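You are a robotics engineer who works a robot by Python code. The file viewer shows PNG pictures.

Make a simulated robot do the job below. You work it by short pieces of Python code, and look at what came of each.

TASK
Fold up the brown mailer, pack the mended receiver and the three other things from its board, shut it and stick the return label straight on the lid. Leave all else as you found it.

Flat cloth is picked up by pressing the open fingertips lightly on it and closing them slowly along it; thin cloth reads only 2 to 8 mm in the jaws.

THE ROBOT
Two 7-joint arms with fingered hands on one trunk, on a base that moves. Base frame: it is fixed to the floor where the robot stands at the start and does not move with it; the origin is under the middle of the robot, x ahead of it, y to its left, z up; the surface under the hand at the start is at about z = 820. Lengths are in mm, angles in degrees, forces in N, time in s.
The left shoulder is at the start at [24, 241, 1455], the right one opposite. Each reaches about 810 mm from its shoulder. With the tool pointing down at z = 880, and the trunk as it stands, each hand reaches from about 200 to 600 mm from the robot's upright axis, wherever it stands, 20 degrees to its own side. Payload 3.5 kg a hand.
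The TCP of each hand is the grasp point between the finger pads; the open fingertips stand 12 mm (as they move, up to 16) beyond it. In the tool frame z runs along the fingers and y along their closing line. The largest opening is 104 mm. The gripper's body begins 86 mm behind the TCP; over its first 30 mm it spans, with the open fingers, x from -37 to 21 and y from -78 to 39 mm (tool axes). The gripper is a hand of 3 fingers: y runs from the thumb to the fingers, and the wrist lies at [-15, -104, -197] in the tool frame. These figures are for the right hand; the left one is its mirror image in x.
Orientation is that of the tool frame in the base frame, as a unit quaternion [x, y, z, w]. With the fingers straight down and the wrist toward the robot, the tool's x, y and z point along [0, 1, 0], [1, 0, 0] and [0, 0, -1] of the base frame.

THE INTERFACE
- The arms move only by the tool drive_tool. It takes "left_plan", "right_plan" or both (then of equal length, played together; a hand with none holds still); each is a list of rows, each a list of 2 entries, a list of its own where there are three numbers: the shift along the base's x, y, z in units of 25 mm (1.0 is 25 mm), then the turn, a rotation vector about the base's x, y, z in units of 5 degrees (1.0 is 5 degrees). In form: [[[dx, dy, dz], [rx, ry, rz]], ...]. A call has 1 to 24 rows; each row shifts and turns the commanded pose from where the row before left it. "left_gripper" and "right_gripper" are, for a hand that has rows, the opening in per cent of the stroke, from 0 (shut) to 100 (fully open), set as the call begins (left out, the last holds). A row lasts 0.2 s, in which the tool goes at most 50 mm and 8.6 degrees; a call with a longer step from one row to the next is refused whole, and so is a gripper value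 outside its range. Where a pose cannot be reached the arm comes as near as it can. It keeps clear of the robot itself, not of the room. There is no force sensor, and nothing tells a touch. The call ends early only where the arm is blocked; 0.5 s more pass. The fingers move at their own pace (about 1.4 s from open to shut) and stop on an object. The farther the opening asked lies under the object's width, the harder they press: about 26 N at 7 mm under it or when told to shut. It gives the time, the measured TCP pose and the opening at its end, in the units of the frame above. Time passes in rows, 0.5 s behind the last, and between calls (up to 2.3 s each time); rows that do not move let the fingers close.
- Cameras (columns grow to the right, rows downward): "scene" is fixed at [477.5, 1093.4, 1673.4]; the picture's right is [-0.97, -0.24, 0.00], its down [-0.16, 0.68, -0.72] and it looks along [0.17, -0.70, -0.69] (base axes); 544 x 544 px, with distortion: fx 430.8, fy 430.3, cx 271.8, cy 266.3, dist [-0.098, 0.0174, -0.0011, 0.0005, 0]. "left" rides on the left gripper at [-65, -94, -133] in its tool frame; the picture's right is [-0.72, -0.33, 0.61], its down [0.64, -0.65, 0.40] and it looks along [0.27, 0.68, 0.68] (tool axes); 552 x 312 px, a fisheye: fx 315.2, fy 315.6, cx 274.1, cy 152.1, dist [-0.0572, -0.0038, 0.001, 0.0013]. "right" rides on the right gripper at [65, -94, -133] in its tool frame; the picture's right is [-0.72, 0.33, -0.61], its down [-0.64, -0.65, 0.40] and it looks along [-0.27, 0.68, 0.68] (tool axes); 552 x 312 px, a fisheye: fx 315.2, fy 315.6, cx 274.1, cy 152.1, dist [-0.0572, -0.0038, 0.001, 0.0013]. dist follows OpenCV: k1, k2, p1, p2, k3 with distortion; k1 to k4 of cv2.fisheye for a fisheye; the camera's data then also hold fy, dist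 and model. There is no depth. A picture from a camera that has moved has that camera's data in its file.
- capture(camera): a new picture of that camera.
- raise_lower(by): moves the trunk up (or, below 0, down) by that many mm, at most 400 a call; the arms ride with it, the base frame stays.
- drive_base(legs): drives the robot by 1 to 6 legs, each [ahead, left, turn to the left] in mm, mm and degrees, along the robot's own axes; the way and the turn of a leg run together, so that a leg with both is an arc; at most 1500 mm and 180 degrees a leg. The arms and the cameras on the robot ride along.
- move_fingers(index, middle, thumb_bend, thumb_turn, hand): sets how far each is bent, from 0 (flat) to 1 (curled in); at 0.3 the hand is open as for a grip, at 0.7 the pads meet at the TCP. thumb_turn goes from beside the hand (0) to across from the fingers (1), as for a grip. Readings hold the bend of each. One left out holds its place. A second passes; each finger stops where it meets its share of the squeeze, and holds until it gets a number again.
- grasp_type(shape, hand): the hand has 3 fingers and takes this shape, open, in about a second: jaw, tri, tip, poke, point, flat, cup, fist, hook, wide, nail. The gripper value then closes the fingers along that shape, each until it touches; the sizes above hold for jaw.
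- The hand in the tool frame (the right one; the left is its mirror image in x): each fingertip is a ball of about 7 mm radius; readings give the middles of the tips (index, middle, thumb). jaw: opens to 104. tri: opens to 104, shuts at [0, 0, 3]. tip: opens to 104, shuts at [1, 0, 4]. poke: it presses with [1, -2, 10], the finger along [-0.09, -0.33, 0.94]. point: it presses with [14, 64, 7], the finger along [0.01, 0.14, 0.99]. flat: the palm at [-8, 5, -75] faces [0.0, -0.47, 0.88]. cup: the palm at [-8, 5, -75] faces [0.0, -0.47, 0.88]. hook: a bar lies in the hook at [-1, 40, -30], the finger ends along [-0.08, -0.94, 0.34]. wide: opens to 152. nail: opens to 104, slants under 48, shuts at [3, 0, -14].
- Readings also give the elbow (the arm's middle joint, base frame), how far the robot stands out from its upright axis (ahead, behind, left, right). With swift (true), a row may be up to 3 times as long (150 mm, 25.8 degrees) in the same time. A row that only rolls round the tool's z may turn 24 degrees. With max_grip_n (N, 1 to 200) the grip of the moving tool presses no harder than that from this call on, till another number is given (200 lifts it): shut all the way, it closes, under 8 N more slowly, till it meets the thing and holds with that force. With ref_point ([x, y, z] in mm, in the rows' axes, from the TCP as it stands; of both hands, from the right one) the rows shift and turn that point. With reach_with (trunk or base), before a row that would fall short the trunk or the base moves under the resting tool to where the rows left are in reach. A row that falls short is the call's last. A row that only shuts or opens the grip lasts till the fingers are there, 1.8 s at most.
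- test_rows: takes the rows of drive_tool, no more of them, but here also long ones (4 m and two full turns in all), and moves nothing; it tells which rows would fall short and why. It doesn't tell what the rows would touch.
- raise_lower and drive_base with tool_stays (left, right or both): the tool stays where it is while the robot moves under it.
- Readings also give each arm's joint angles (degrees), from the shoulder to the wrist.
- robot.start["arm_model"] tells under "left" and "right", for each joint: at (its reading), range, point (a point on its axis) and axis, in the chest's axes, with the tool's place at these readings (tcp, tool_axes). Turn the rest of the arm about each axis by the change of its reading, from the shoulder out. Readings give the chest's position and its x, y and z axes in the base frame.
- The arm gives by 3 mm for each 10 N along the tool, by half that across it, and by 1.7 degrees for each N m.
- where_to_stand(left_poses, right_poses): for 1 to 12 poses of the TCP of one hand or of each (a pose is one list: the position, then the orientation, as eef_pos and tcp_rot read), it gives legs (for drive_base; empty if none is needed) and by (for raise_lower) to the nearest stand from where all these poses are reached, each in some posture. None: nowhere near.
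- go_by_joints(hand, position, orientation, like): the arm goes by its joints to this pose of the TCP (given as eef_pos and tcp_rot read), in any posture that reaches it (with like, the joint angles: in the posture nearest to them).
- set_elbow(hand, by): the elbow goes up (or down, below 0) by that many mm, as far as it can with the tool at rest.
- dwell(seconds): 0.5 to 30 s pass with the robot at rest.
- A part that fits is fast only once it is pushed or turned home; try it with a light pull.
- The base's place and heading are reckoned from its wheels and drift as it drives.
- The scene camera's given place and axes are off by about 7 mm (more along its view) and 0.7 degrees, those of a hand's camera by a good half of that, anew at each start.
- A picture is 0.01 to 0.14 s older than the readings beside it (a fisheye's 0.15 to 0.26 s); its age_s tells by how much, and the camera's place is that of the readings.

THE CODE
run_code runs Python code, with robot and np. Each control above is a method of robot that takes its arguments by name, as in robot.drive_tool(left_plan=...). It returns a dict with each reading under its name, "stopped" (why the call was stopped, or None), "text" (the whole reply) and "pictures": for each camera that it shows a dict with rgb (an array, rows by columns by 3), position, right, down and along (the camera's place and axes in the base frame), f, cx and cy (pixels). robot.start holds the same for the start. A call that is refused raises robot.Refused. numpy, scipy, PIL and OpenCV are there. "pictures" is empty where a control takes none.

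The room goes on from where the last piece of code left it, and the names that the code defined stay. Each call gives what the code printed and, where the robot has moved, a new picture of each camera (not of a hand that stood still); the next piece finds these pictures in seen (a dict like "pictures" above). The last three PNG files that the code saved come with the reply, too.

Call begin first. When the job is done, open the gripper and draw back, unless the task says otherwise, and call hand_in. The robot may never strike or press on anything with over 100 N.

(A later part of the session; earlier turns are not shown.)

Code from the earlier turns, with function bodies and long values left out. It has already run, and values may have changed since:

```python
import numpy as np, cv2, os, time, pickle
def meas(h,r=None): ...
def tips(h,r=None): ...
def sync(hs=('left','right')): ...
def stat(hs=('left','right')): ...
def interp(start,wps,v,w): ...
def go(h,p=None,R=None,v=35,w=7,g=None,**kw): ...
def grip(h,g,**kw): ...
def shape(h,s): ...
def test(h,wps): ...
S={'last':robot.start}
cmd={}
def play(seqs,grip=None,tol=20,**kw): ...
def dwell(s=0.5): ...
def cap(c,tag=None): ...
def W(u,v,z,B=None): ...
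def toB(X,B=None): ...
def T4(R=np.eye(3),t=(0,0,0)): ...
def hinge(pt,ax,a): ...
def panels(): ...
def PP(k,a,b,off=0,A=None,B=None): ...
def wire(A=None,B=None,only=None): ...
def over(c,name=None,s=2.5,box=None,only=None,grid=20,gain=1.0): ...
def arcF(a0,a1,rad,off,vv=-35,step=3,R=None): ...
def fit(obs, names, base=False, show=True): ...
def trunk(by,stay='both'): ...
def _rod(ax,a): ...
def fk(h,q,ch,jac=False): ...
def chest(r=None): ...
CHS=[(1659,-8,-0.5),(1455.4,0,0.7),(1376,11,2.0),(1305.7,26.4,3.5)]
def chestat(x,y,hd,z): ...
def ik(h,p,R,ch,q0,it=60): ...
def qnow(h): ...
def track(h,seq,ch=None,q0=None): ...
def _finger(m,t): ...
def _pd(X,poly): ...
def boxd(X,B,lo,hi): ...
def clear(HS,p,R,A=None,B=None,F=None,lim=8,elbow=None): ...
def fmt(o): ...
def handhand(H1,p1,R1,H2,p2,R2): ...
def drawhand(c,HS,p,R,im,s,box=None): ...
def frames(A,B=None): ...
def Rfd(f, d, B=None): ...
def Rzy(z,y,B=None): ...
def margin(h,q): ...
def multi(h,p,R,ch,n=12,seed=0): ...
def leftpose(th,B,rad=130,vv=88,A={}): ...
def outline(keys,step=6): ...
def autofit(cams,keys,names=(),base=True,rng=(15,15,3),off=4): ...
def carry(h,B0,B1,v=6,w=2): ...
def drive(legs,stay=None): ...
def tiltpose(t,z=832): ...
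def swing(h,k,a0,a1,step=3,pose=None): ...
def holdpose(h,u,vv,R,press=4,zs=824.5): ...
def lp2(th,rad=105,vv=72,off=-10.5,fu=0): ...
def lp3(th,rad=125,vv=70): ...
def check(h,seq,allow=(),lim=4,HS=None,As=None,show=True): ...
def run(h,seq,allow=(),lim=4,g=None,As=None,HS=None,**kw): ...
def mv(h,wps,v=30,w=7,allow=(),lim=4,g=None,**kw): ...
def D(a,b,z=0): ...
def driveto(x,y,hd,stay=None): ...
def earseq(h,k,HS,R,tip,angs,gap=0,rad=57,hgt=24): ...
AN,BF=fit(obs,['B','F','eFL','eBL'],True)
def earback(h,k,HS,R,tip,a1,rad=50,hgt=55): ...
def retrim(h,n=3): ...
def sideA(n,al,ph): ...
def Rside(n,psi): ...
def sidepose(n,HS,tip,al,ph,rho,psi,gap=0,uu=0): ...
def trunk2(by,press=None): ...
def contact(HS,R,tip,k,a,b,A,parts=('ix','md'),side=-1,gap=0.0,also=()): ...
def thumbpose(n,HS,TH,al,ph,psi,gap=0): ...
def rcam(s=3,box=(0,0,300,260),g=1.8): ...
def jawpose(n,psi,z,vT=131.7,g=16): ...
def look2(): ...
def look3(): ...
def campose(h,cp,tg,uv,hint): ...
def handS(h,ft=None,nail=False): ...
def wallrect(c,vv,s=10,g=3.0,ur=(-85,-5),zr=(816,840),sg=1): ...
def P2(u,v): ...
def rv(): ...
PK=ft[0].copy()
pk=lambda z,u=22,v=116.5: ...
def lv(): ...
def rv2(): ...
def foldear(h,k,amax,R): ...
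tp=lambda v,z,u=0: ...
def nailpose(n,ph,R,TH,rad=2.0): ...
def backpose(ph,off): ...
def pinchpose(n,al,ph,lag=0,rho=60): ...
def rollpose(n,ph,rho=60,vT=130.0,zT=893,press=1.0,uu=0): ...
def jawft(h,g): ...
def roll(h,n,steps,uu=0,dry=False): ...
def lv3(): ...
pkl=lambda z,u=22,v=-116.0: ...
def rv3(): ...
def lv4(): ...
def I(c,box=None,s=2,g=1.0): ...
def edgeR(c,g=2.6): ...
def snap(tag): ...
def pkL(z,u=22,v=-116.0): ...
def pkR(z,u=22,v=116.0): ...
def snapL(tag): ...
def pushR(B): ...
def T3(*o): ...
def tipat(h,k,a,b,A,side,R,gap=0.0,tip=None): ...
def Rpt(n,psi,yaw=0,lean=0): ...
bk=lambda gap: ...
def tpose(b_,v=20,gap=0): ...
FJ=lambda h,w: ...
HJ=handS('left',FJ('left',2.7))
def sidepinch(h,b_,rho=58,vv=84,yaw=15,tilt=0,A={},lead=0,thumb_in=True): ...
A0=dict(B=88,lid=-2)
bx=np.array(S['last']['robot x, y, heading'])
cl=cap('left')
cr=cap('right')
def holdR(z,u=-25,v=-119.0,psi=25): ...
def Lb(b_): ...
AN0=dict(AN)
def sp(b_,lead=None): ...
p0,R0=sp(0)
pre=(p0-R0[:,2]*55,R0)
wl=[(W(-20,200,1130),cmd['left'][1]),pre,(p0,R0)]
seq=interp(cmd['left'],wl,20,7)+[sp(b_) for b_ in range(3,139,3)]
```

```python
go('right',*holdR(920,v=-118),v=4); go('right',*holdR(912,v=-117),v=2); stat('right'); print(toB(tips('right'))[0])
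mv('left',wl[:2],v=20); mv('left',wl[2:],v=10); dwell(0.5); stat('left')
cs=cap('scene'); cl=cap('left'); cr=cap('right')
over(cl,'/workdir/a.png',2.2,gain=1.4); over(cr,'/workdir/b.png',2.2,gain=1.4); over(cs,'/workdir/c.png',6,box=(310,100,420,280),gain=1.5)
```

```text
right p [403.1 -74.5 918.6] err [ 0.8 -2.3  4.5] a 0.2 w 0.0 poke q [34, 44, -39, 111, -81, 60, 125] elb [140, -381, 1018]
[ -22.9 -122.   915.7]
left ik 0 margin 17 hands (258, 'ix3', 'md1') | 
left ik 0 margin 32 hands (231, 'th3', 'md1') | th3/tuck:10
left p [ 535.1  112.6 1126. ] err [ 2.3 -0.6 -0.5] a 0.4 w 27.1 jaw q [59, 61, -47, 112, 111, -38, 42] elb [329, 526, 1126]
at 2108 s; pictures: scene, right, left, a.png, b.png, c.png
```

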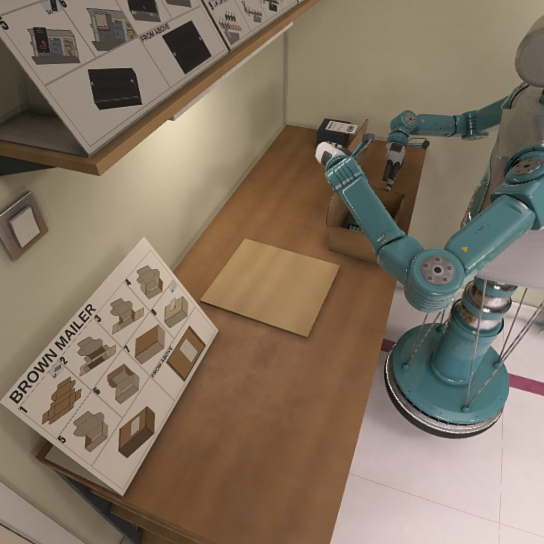

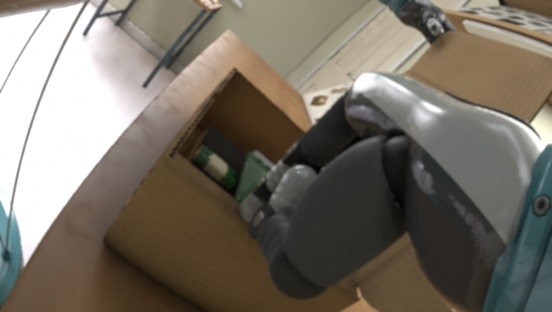

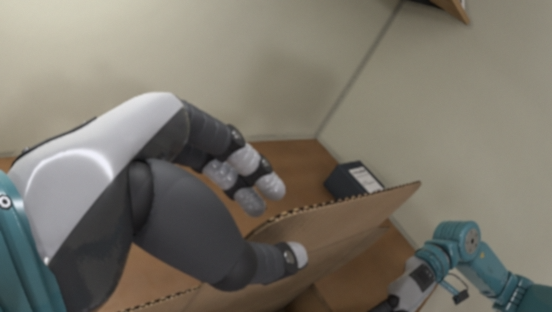

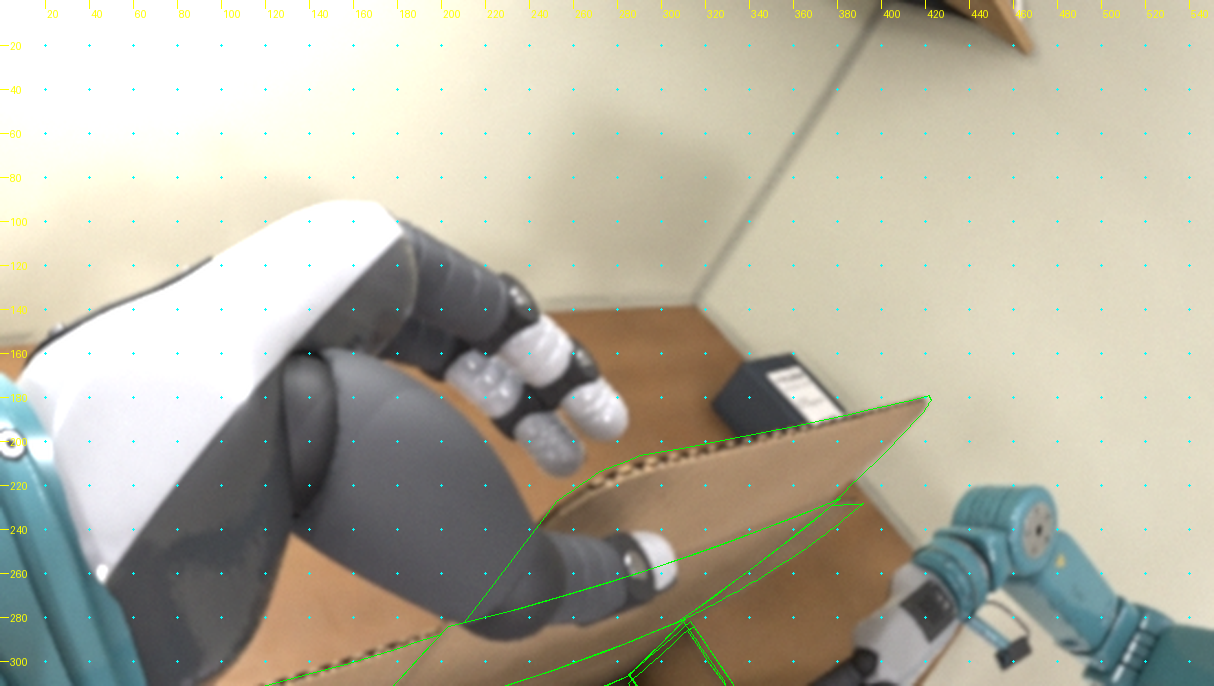

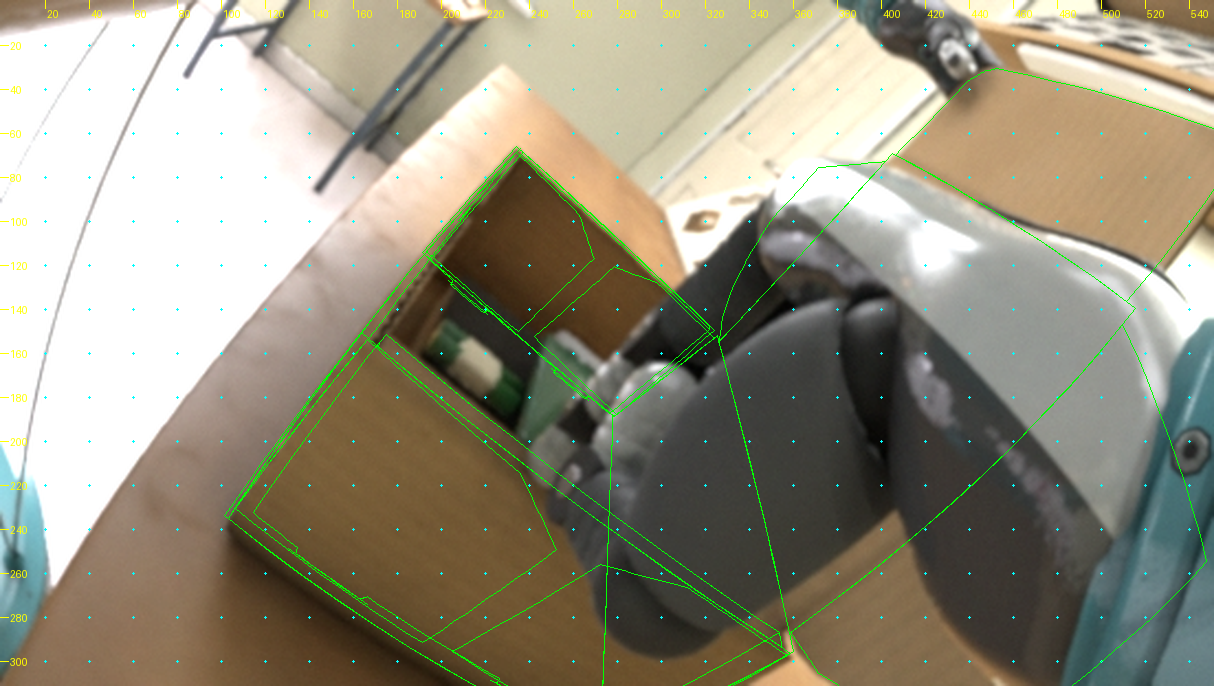

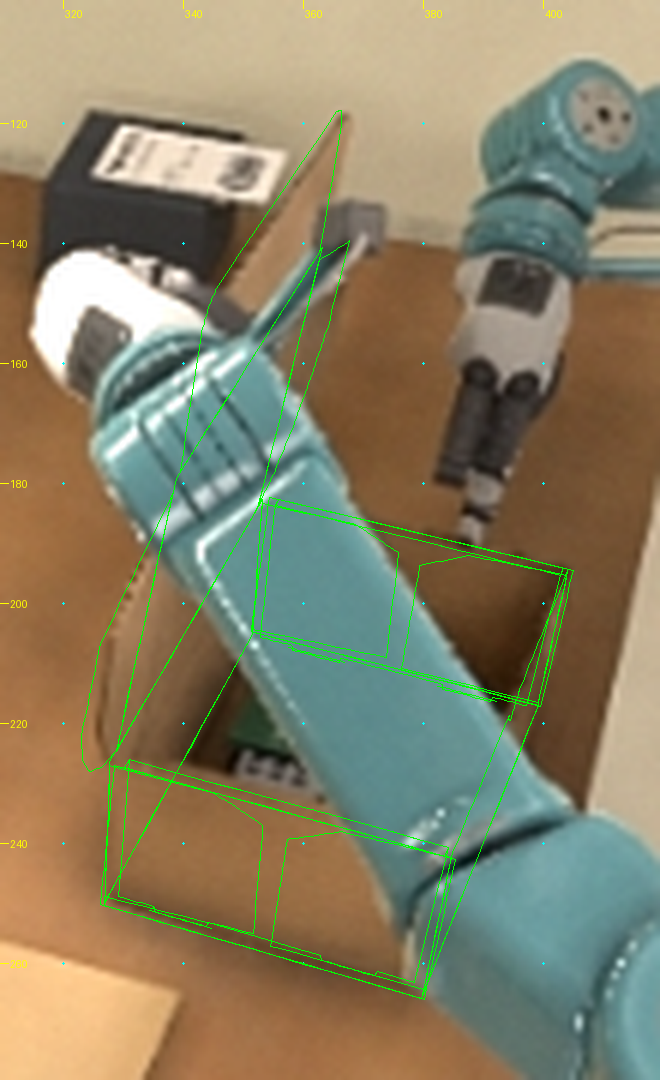

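```python
grip('left',0,max_grip_n=200); stat('left')
play({'left':[sp(b_) for b_ in np.arange(2,51,2)]}); stat()
AN.update(tuck=50,**Lb(50))
cs=cap('scene'); cl=cap('left'); cr=cap('right')
over(cl,'/workdir/a.png',2.2,gain=1.2); over(cr,'/workdir/b.png',2.2,gain=1.4); over(cs,'/workdir/c.png',6,box=(310,100,420,280),gain=1.5)
```

```text
left p [ 533.7  110.7 1126.4] err [ 0.9 -2.5 -0.1] a 0.4 w 0.2 jaw q [59, 62, -48, 112, 110, -37, 42] elb [328, 526, 1129]
left p [ 521.1  116.1 1118. ] err [0.6 0.5 8. ] a 0.9 w 0.2 jaw q [24, 50, -18, 118, 121, -27, -24] elb [274, 507, 1029]
right p [404.  -72.7 918.6] err [ 1.7 -0.5  4.5] a 0.2 w 0.0 poke q [34, 43, -39, 111, -81, 59, 124] elb [136, -382, 1016]
at 2117 s; pictures: scene, left, a.png, b.png, c.png
```

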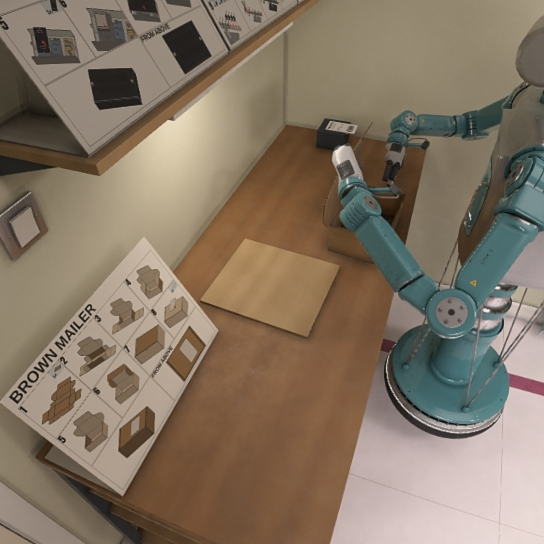

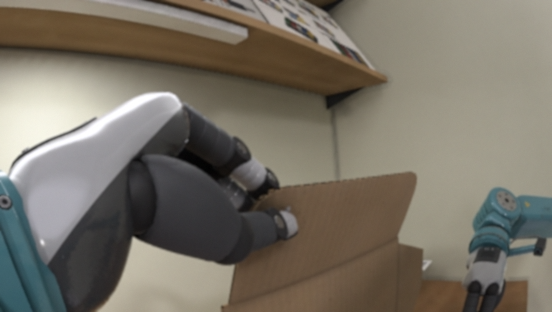

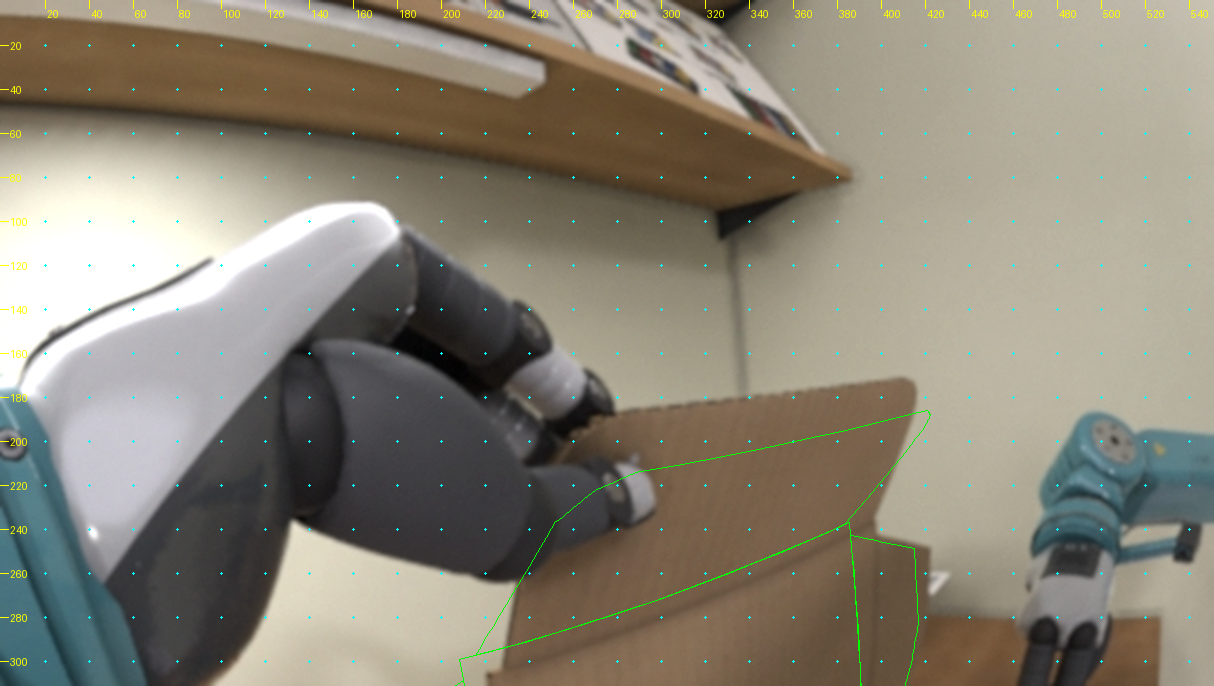

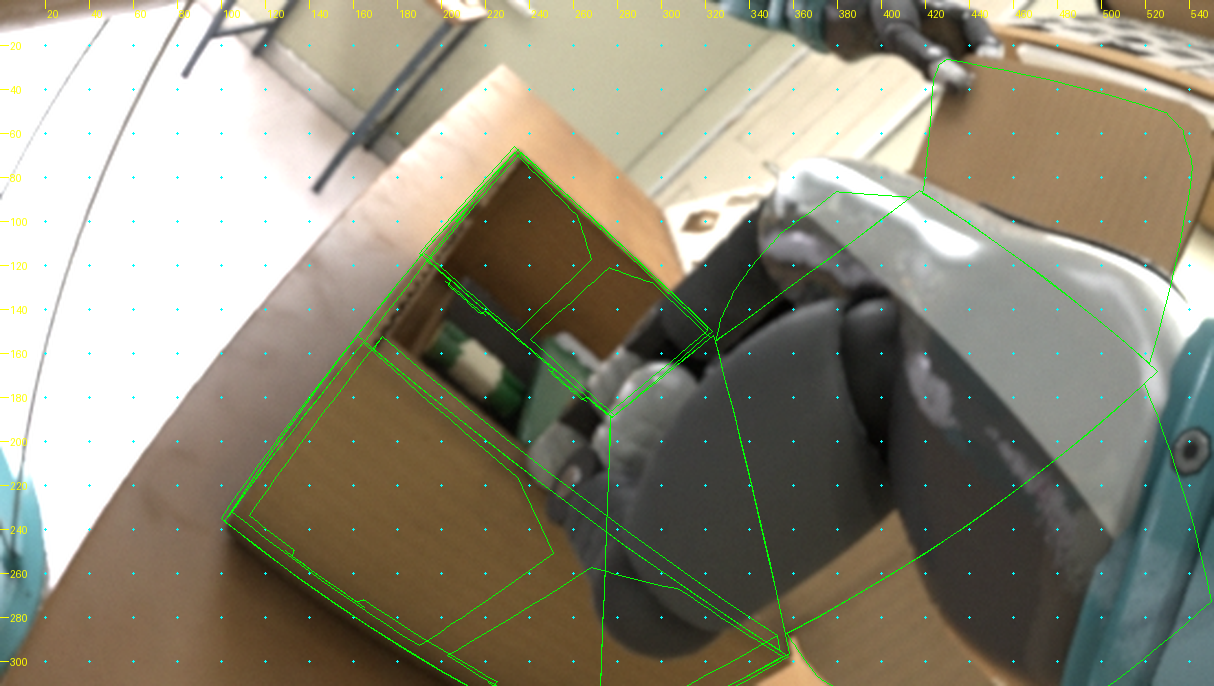

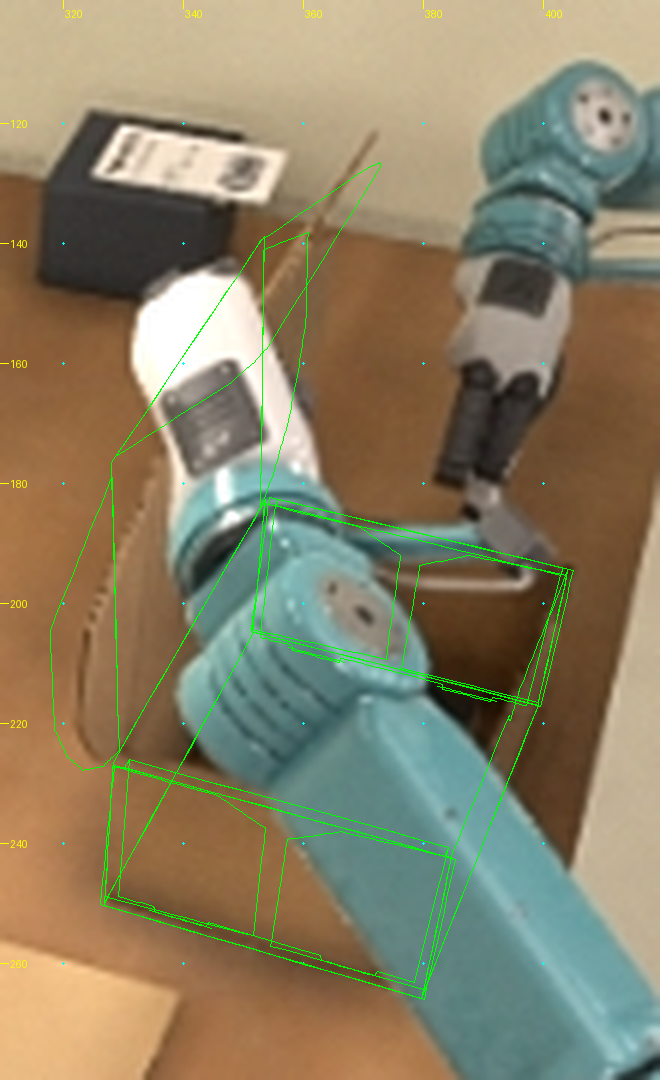

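```python
A,B=fit([(cl,(413,172),'tuck',398,-100),(cl,(397,238),'tuck',321,-107),(cl,(227,305),'tuck',321,107),(cl,(422,248),'dR',286,-192),(cl,(300,184),'tuck',(402,-90),(402,90)),(cs,(372,121.5),'tuck',402,-90),(cs,(336,178),'lid',321,112.5),(cr,(413,77),'lid',321,112.5),(cr,(323,150),'B',166.5,121),(cr,(358,288),'B',166.5,-121),(cs,(329,226),'B',166.5,121)],['B','lid','tuck'],False)
AN.update(A); print(toB(tips('left')))
T=frames(AN)['tuck']; print((tips('left')-T[:3,3])@T[:3,:3], S['last']['left_fingertips'])
over(cl,'/workdir/a.png',2.2,gain=1.2)
dwell(2); stat('left')
```

```text
{'B': 90.7, 'lid': -2.6, 'tuck': 26.0} [448.   42.1 -11.2] res [2.9 2.3 2.3 1.3 2.7 1.  2.3 1.6 1.1 7.  1.1]
[[  60.5   79.  1127.2]
 [  67.9   87.3 1112.5]
 [  53.2   84.9 1116.2]]
[[386.8  79.   -4.2]
 [370.4  87.3  -5. ]
 [379.8  84.9   6.9]] [[-5.8, 10.2, 4.0], [11.0, 2.8, 3.3], [-2.8, -3.7, 1.8]]
left p [ 521.1  115.9 1116.1] err [0.6 0.3 6.1] a 0.8 w 0.2 jaw q [24, 50, -18, 118, 121, -27, -24] elb [274, 507, 1029]
at 2119 s; pictures: scene, a.png
```

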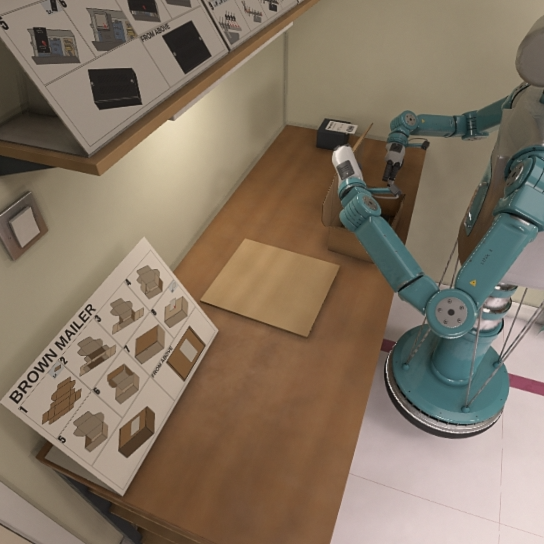

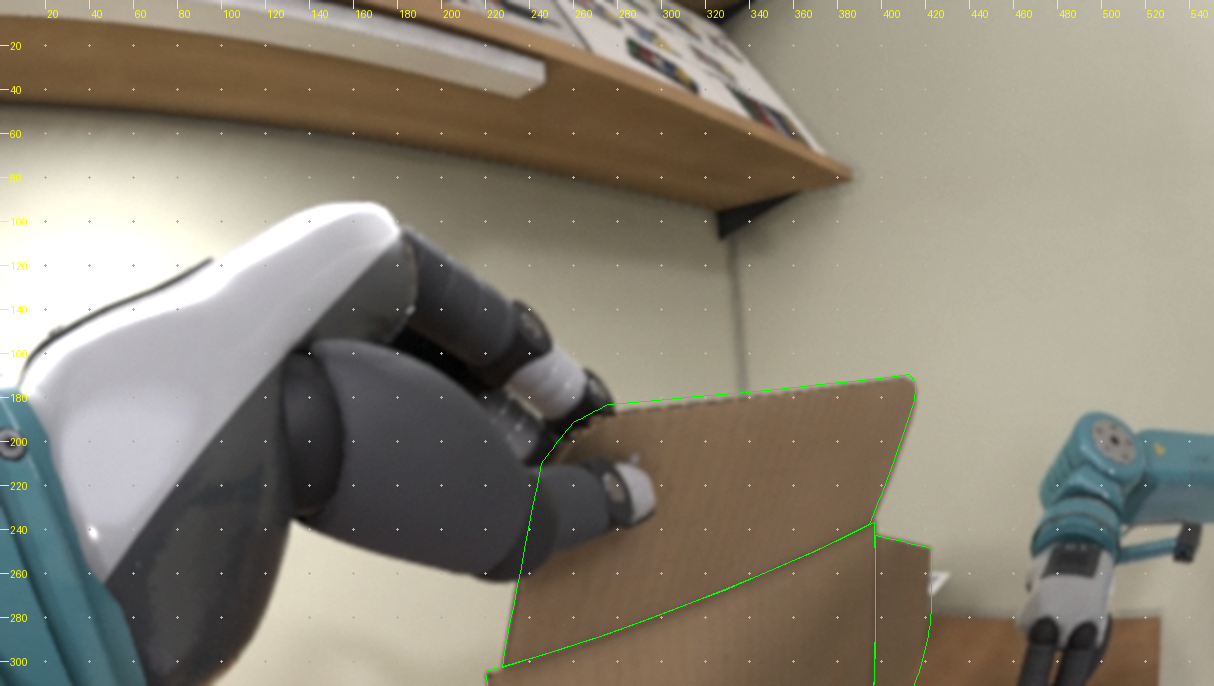

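```python
def sp2(b_,lead): return sidepinch('left',b_,yaw=22,tilt=-13,A=dict(B=88,lid=-4),lead=lead)
for b0,b1 in ((50,60),(60,70),(70,80)):
    play({'left':[sp2(b_,np.interp(b_,[50,60,80],[8,-2,-8])) for b_ in np.arange(b0+1,b1+0.1,1)]}); stat('left'); print(S['last']['left_fingertips'])
    if np.linalg.norm(meas('left')[0]-cmd['left'][0])>11: break
AN.update(B=89,lid=-4,tuck=b1-8)
cs=cap('scene'); cl=cap('left'); cr=cap('right')
over(cl,'/workdir/a.png',2.2,gain=1.2); over(cr,'/workdir/b.png',2.2,gain=1.4); over(cs,'/workdir/c.png',6,box=(310,100,420,280),gain=1.5)
```

```text
left p [ 514.9  116.4 1108.6] err [ 1.  -0.6  6.1] a 0.4 w 0.2 jaw q [22, 50, -18, 119, 121, -26, -25] elb [264, 509, 1031]
[[-6.9, 7.5, 2.7], [11.7, 5.1, 5.8], [0.1, -6.4, 4.1]]
left p [ 509.   116.5 1098.2] err [ 0.8 -1.6  4.6] a 0.4 w 0.2 jaw q [17, 44, -12, 118, 122, -31, -37] elb [245, 492, 999]
[[-6.3, 6.6, 3.5], [11.0, 5.6, 3.8], [0.9, -5.8, 3.0]]
left p [ 503.5  117.8 1088.5] err [-0.7 -1.1  4.6] a 0.6 w 0.2 jaw q [14, 38, -9, 116, 126, -36, -49] elb [233, 474, 979]
[[-5.1, 6.0, 4.0], [11.0, 5.6, 3.8], [2.0, -5.3, 3.4]]
at 2126 s; pictures: scene, left, a.png, b.png, c.png
```

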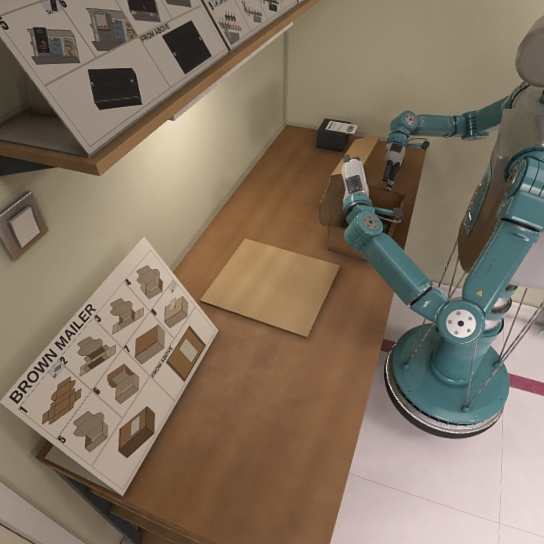

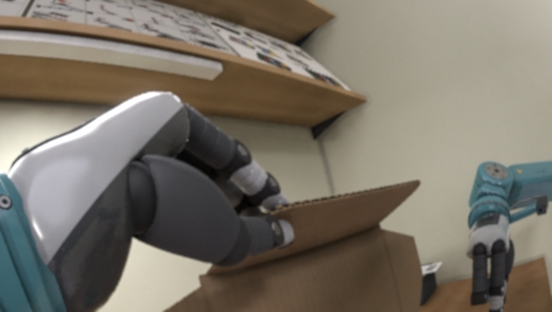

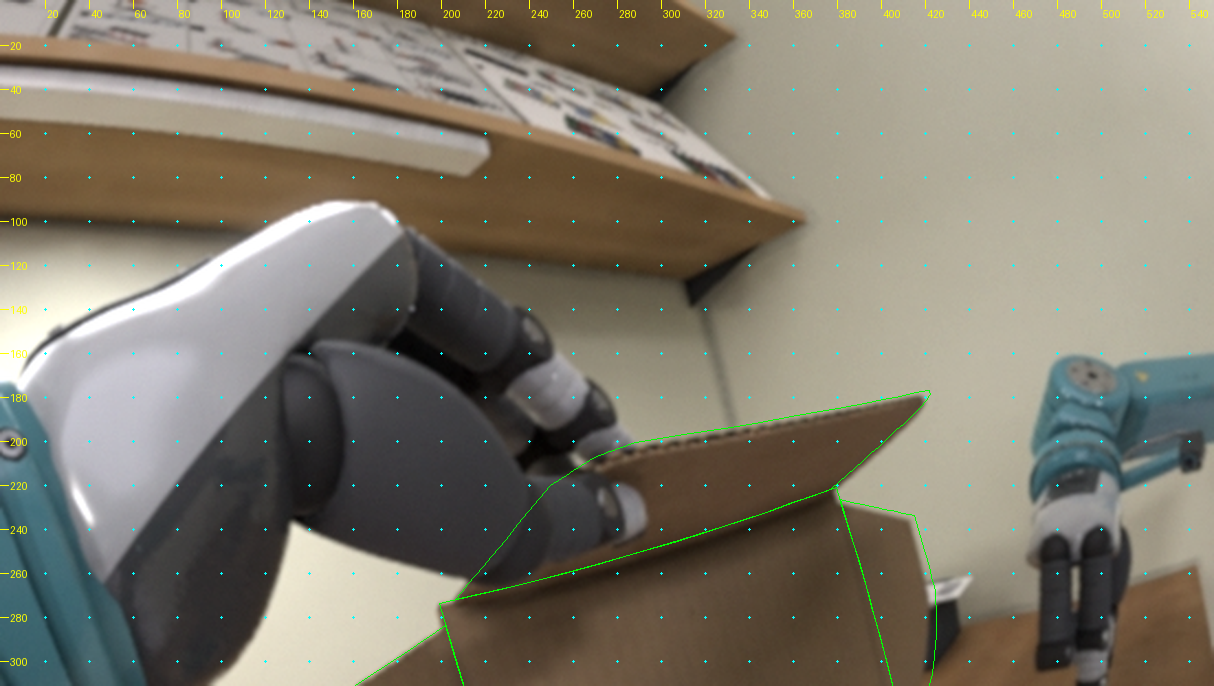

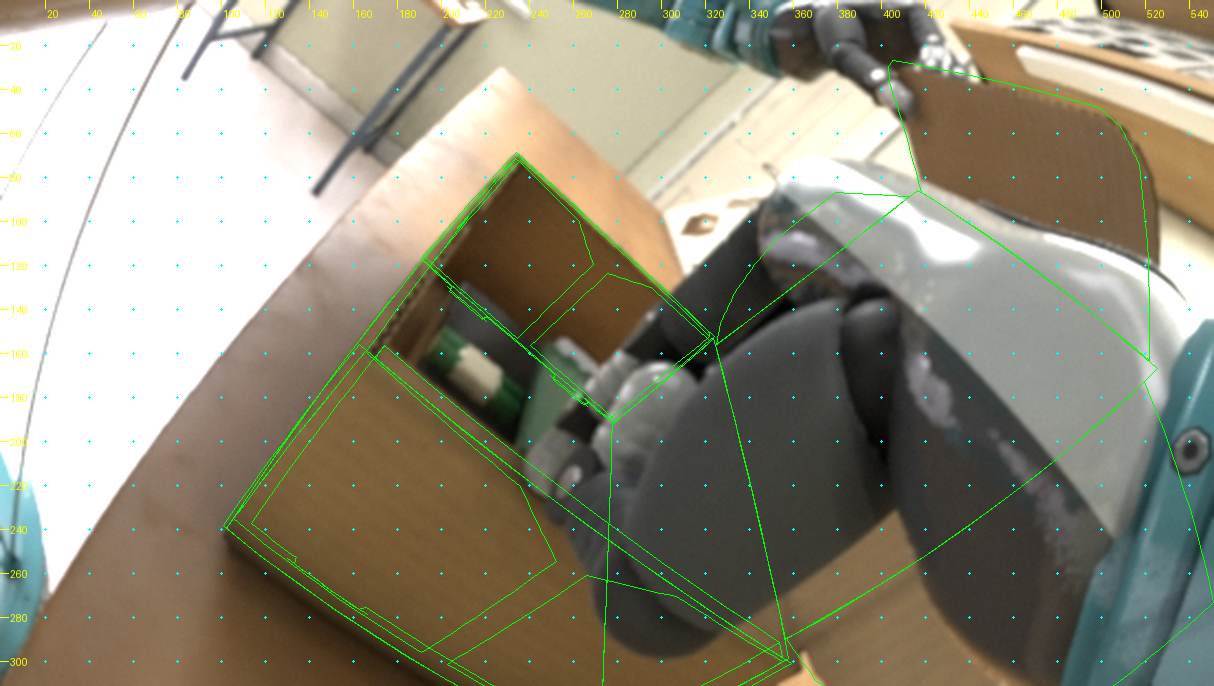

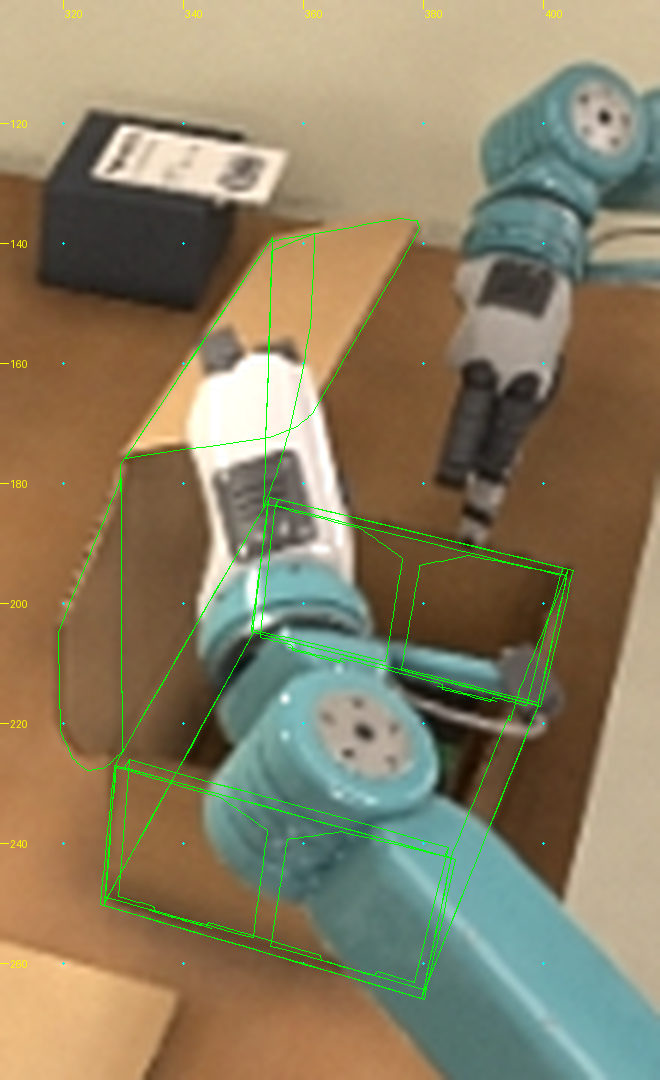

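```python
for b0,b1 in ((80,100),(100,116),(116,130)):
    play({'left':[sp2(b_,-7) for b_ in np.arange(b0+2,b1+0.1,2)]}); stat('left')
    if np.linalg.norm(meas('left')[0]-cmd['left'][0])>11: break
AN.update(B=89,lid=-4,tuck=b1-6)
cs=cap('scene'); cl=cap('left'); cr=cap('right')
over(cl,'/workdir/a.png',2.2,gain=1.2); over(cr,'/workdir/b.png',2.2,gain=1.4); over(cs,'/workdir/c.png',6,box=(310,100,420,280),gain=1.5)
```

```text
left p [ 500.1  118.2 1067.9] err [-1.1 -1.3  5.2] a 0.7 w 0.2 jaw q [11, 23, -1, 108, 130, -54, -79] elb [216, 416, 939]
left p [ 503.7  116.7 1049.1] err [-0.3 -2.2  3.3] a 0.5 w 0.2 jaw q [14, 17, 1, 98, 132, -68, -98] elb [223, 375, 932]
left p [ 510.7  116.  1035.9] err [ 0.5 -1.7  3.7] a 0.7 w 0.2 jaw q [18, 14, 1, 88, 134, -80, -114] elb [242, 361, 934]
at 2132 s; pictures: scene, left, a.png, b.png, c.png
```

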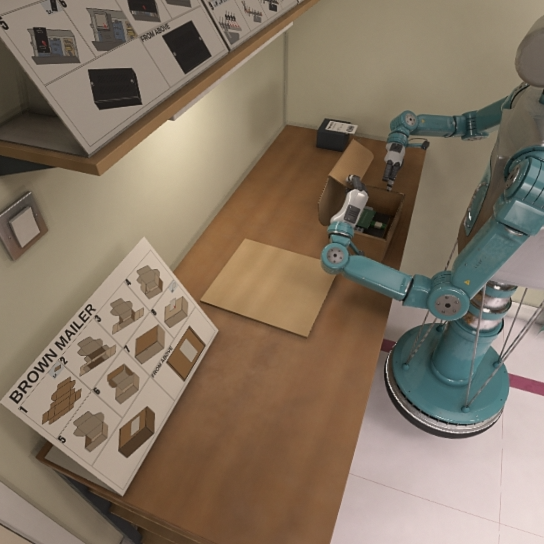

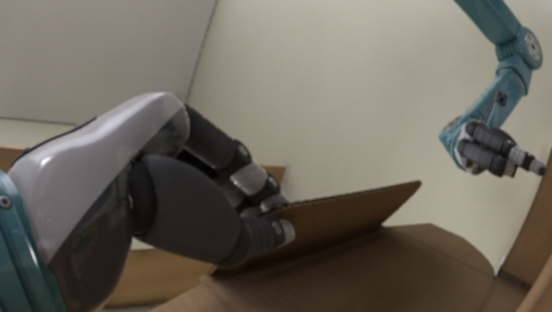

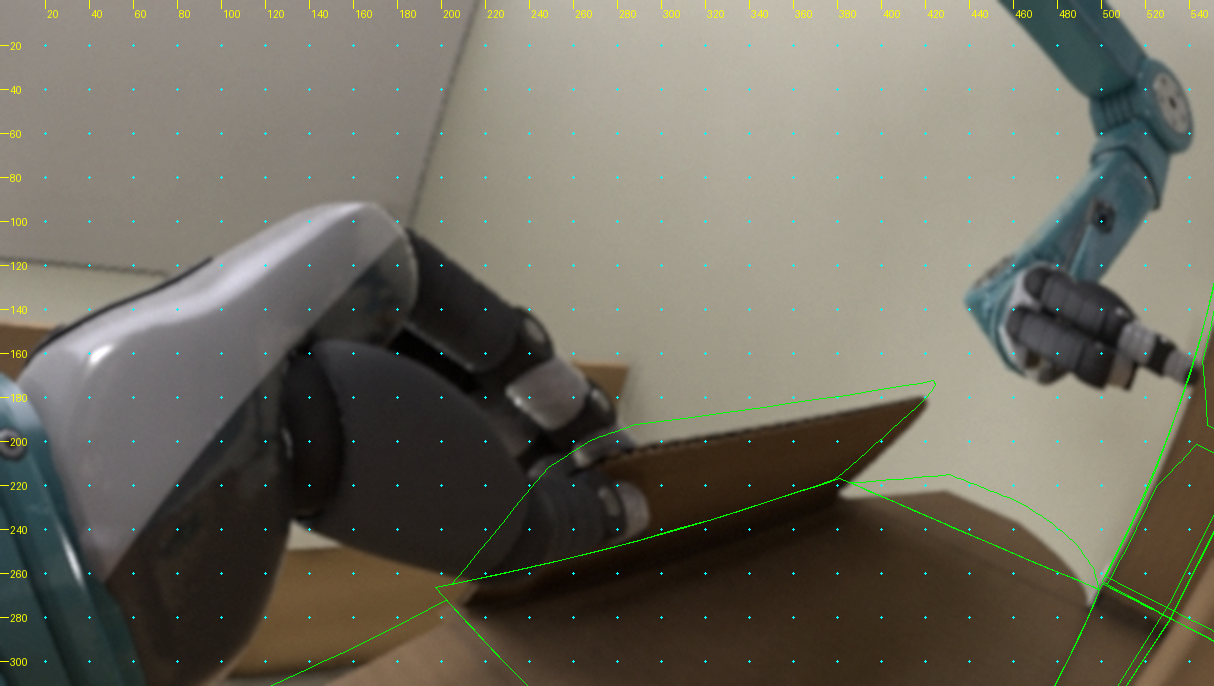

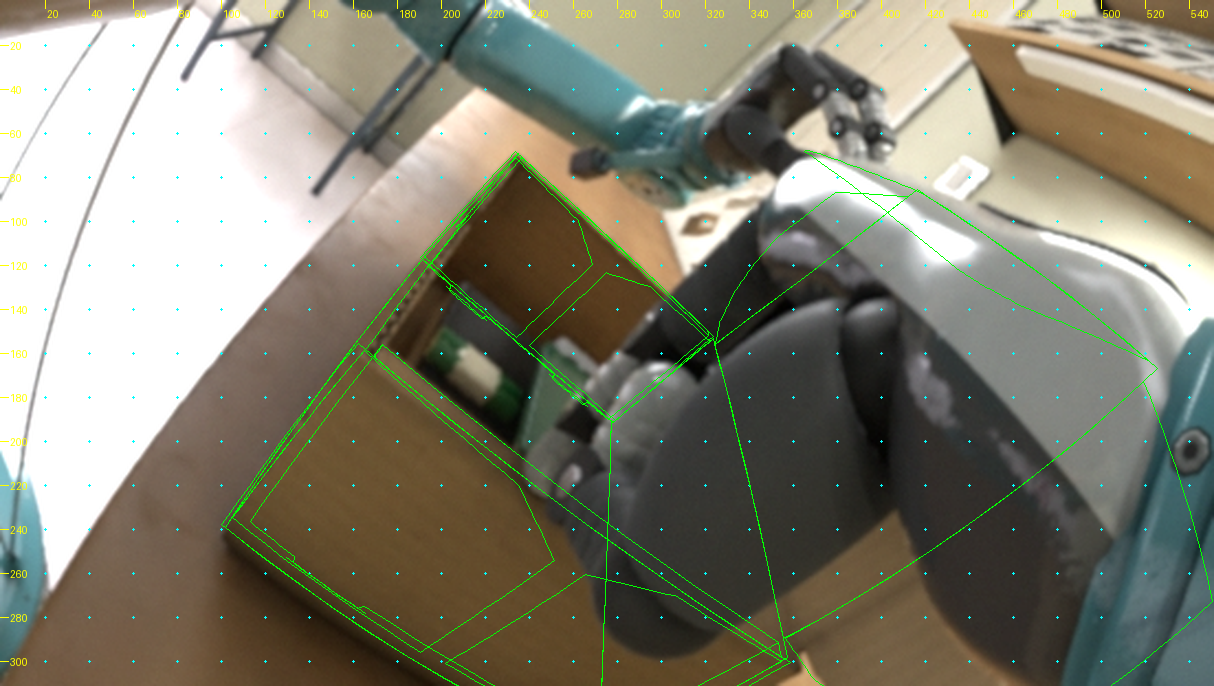

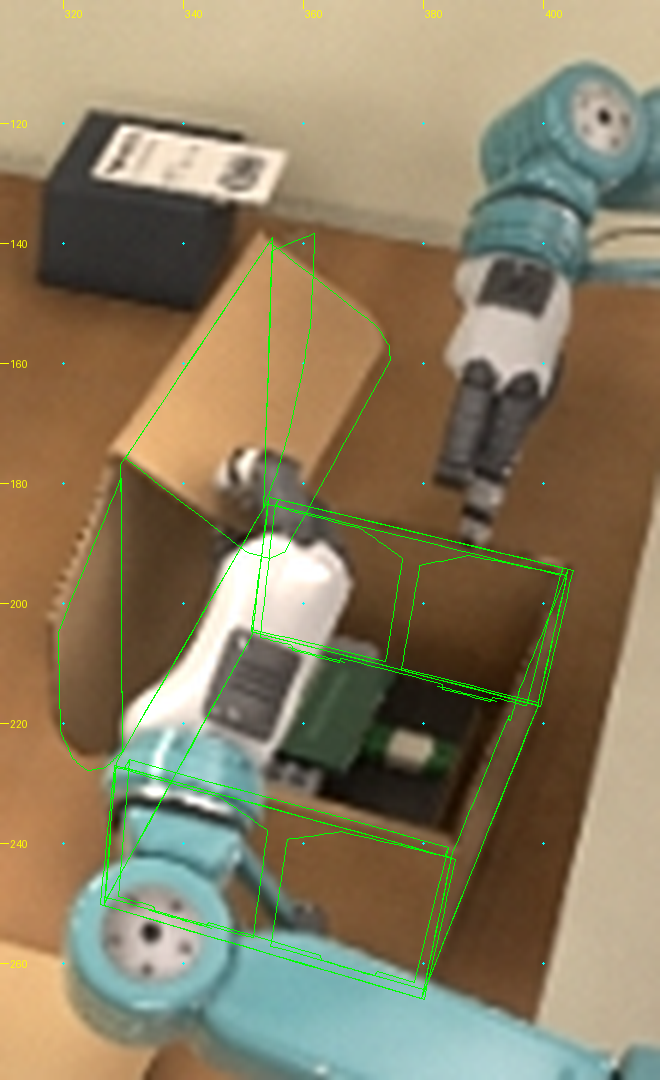

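```python
play({'left':[sp2(b_,-4) for b_ in np.arange(126,83,-4)]}); stat('left')
grip('left',35); p,R=cmd['left']
go('left',p-R[:,2]*45,v=10); go('left',p-R[:,2]*70+D(-50,0,0),v=15)
AN.update(B=89,lid=-3,tuck=82)
cs=cap('scene'); cl=cap('left'); cr=cap('right')
over(cl,'/workdir/a.png',2.2,gain=1.2); over(cr,'/workdir/b.png',2.2,gain=1.4); over(cs,'/workdir/c.png',6,box=(310,100,420,280),gain=1.5)
```

```text
left p [ 502.   116.7 1080.1] err [-0.4 -2.5  2.6] a 0.6 w 0.2 jaw q [12, 30, -4, 113, 127, -45, -63] elb [221, 438, 954]
at 2139 s; pictures: scene, left, a.png, b.png, c.png
```

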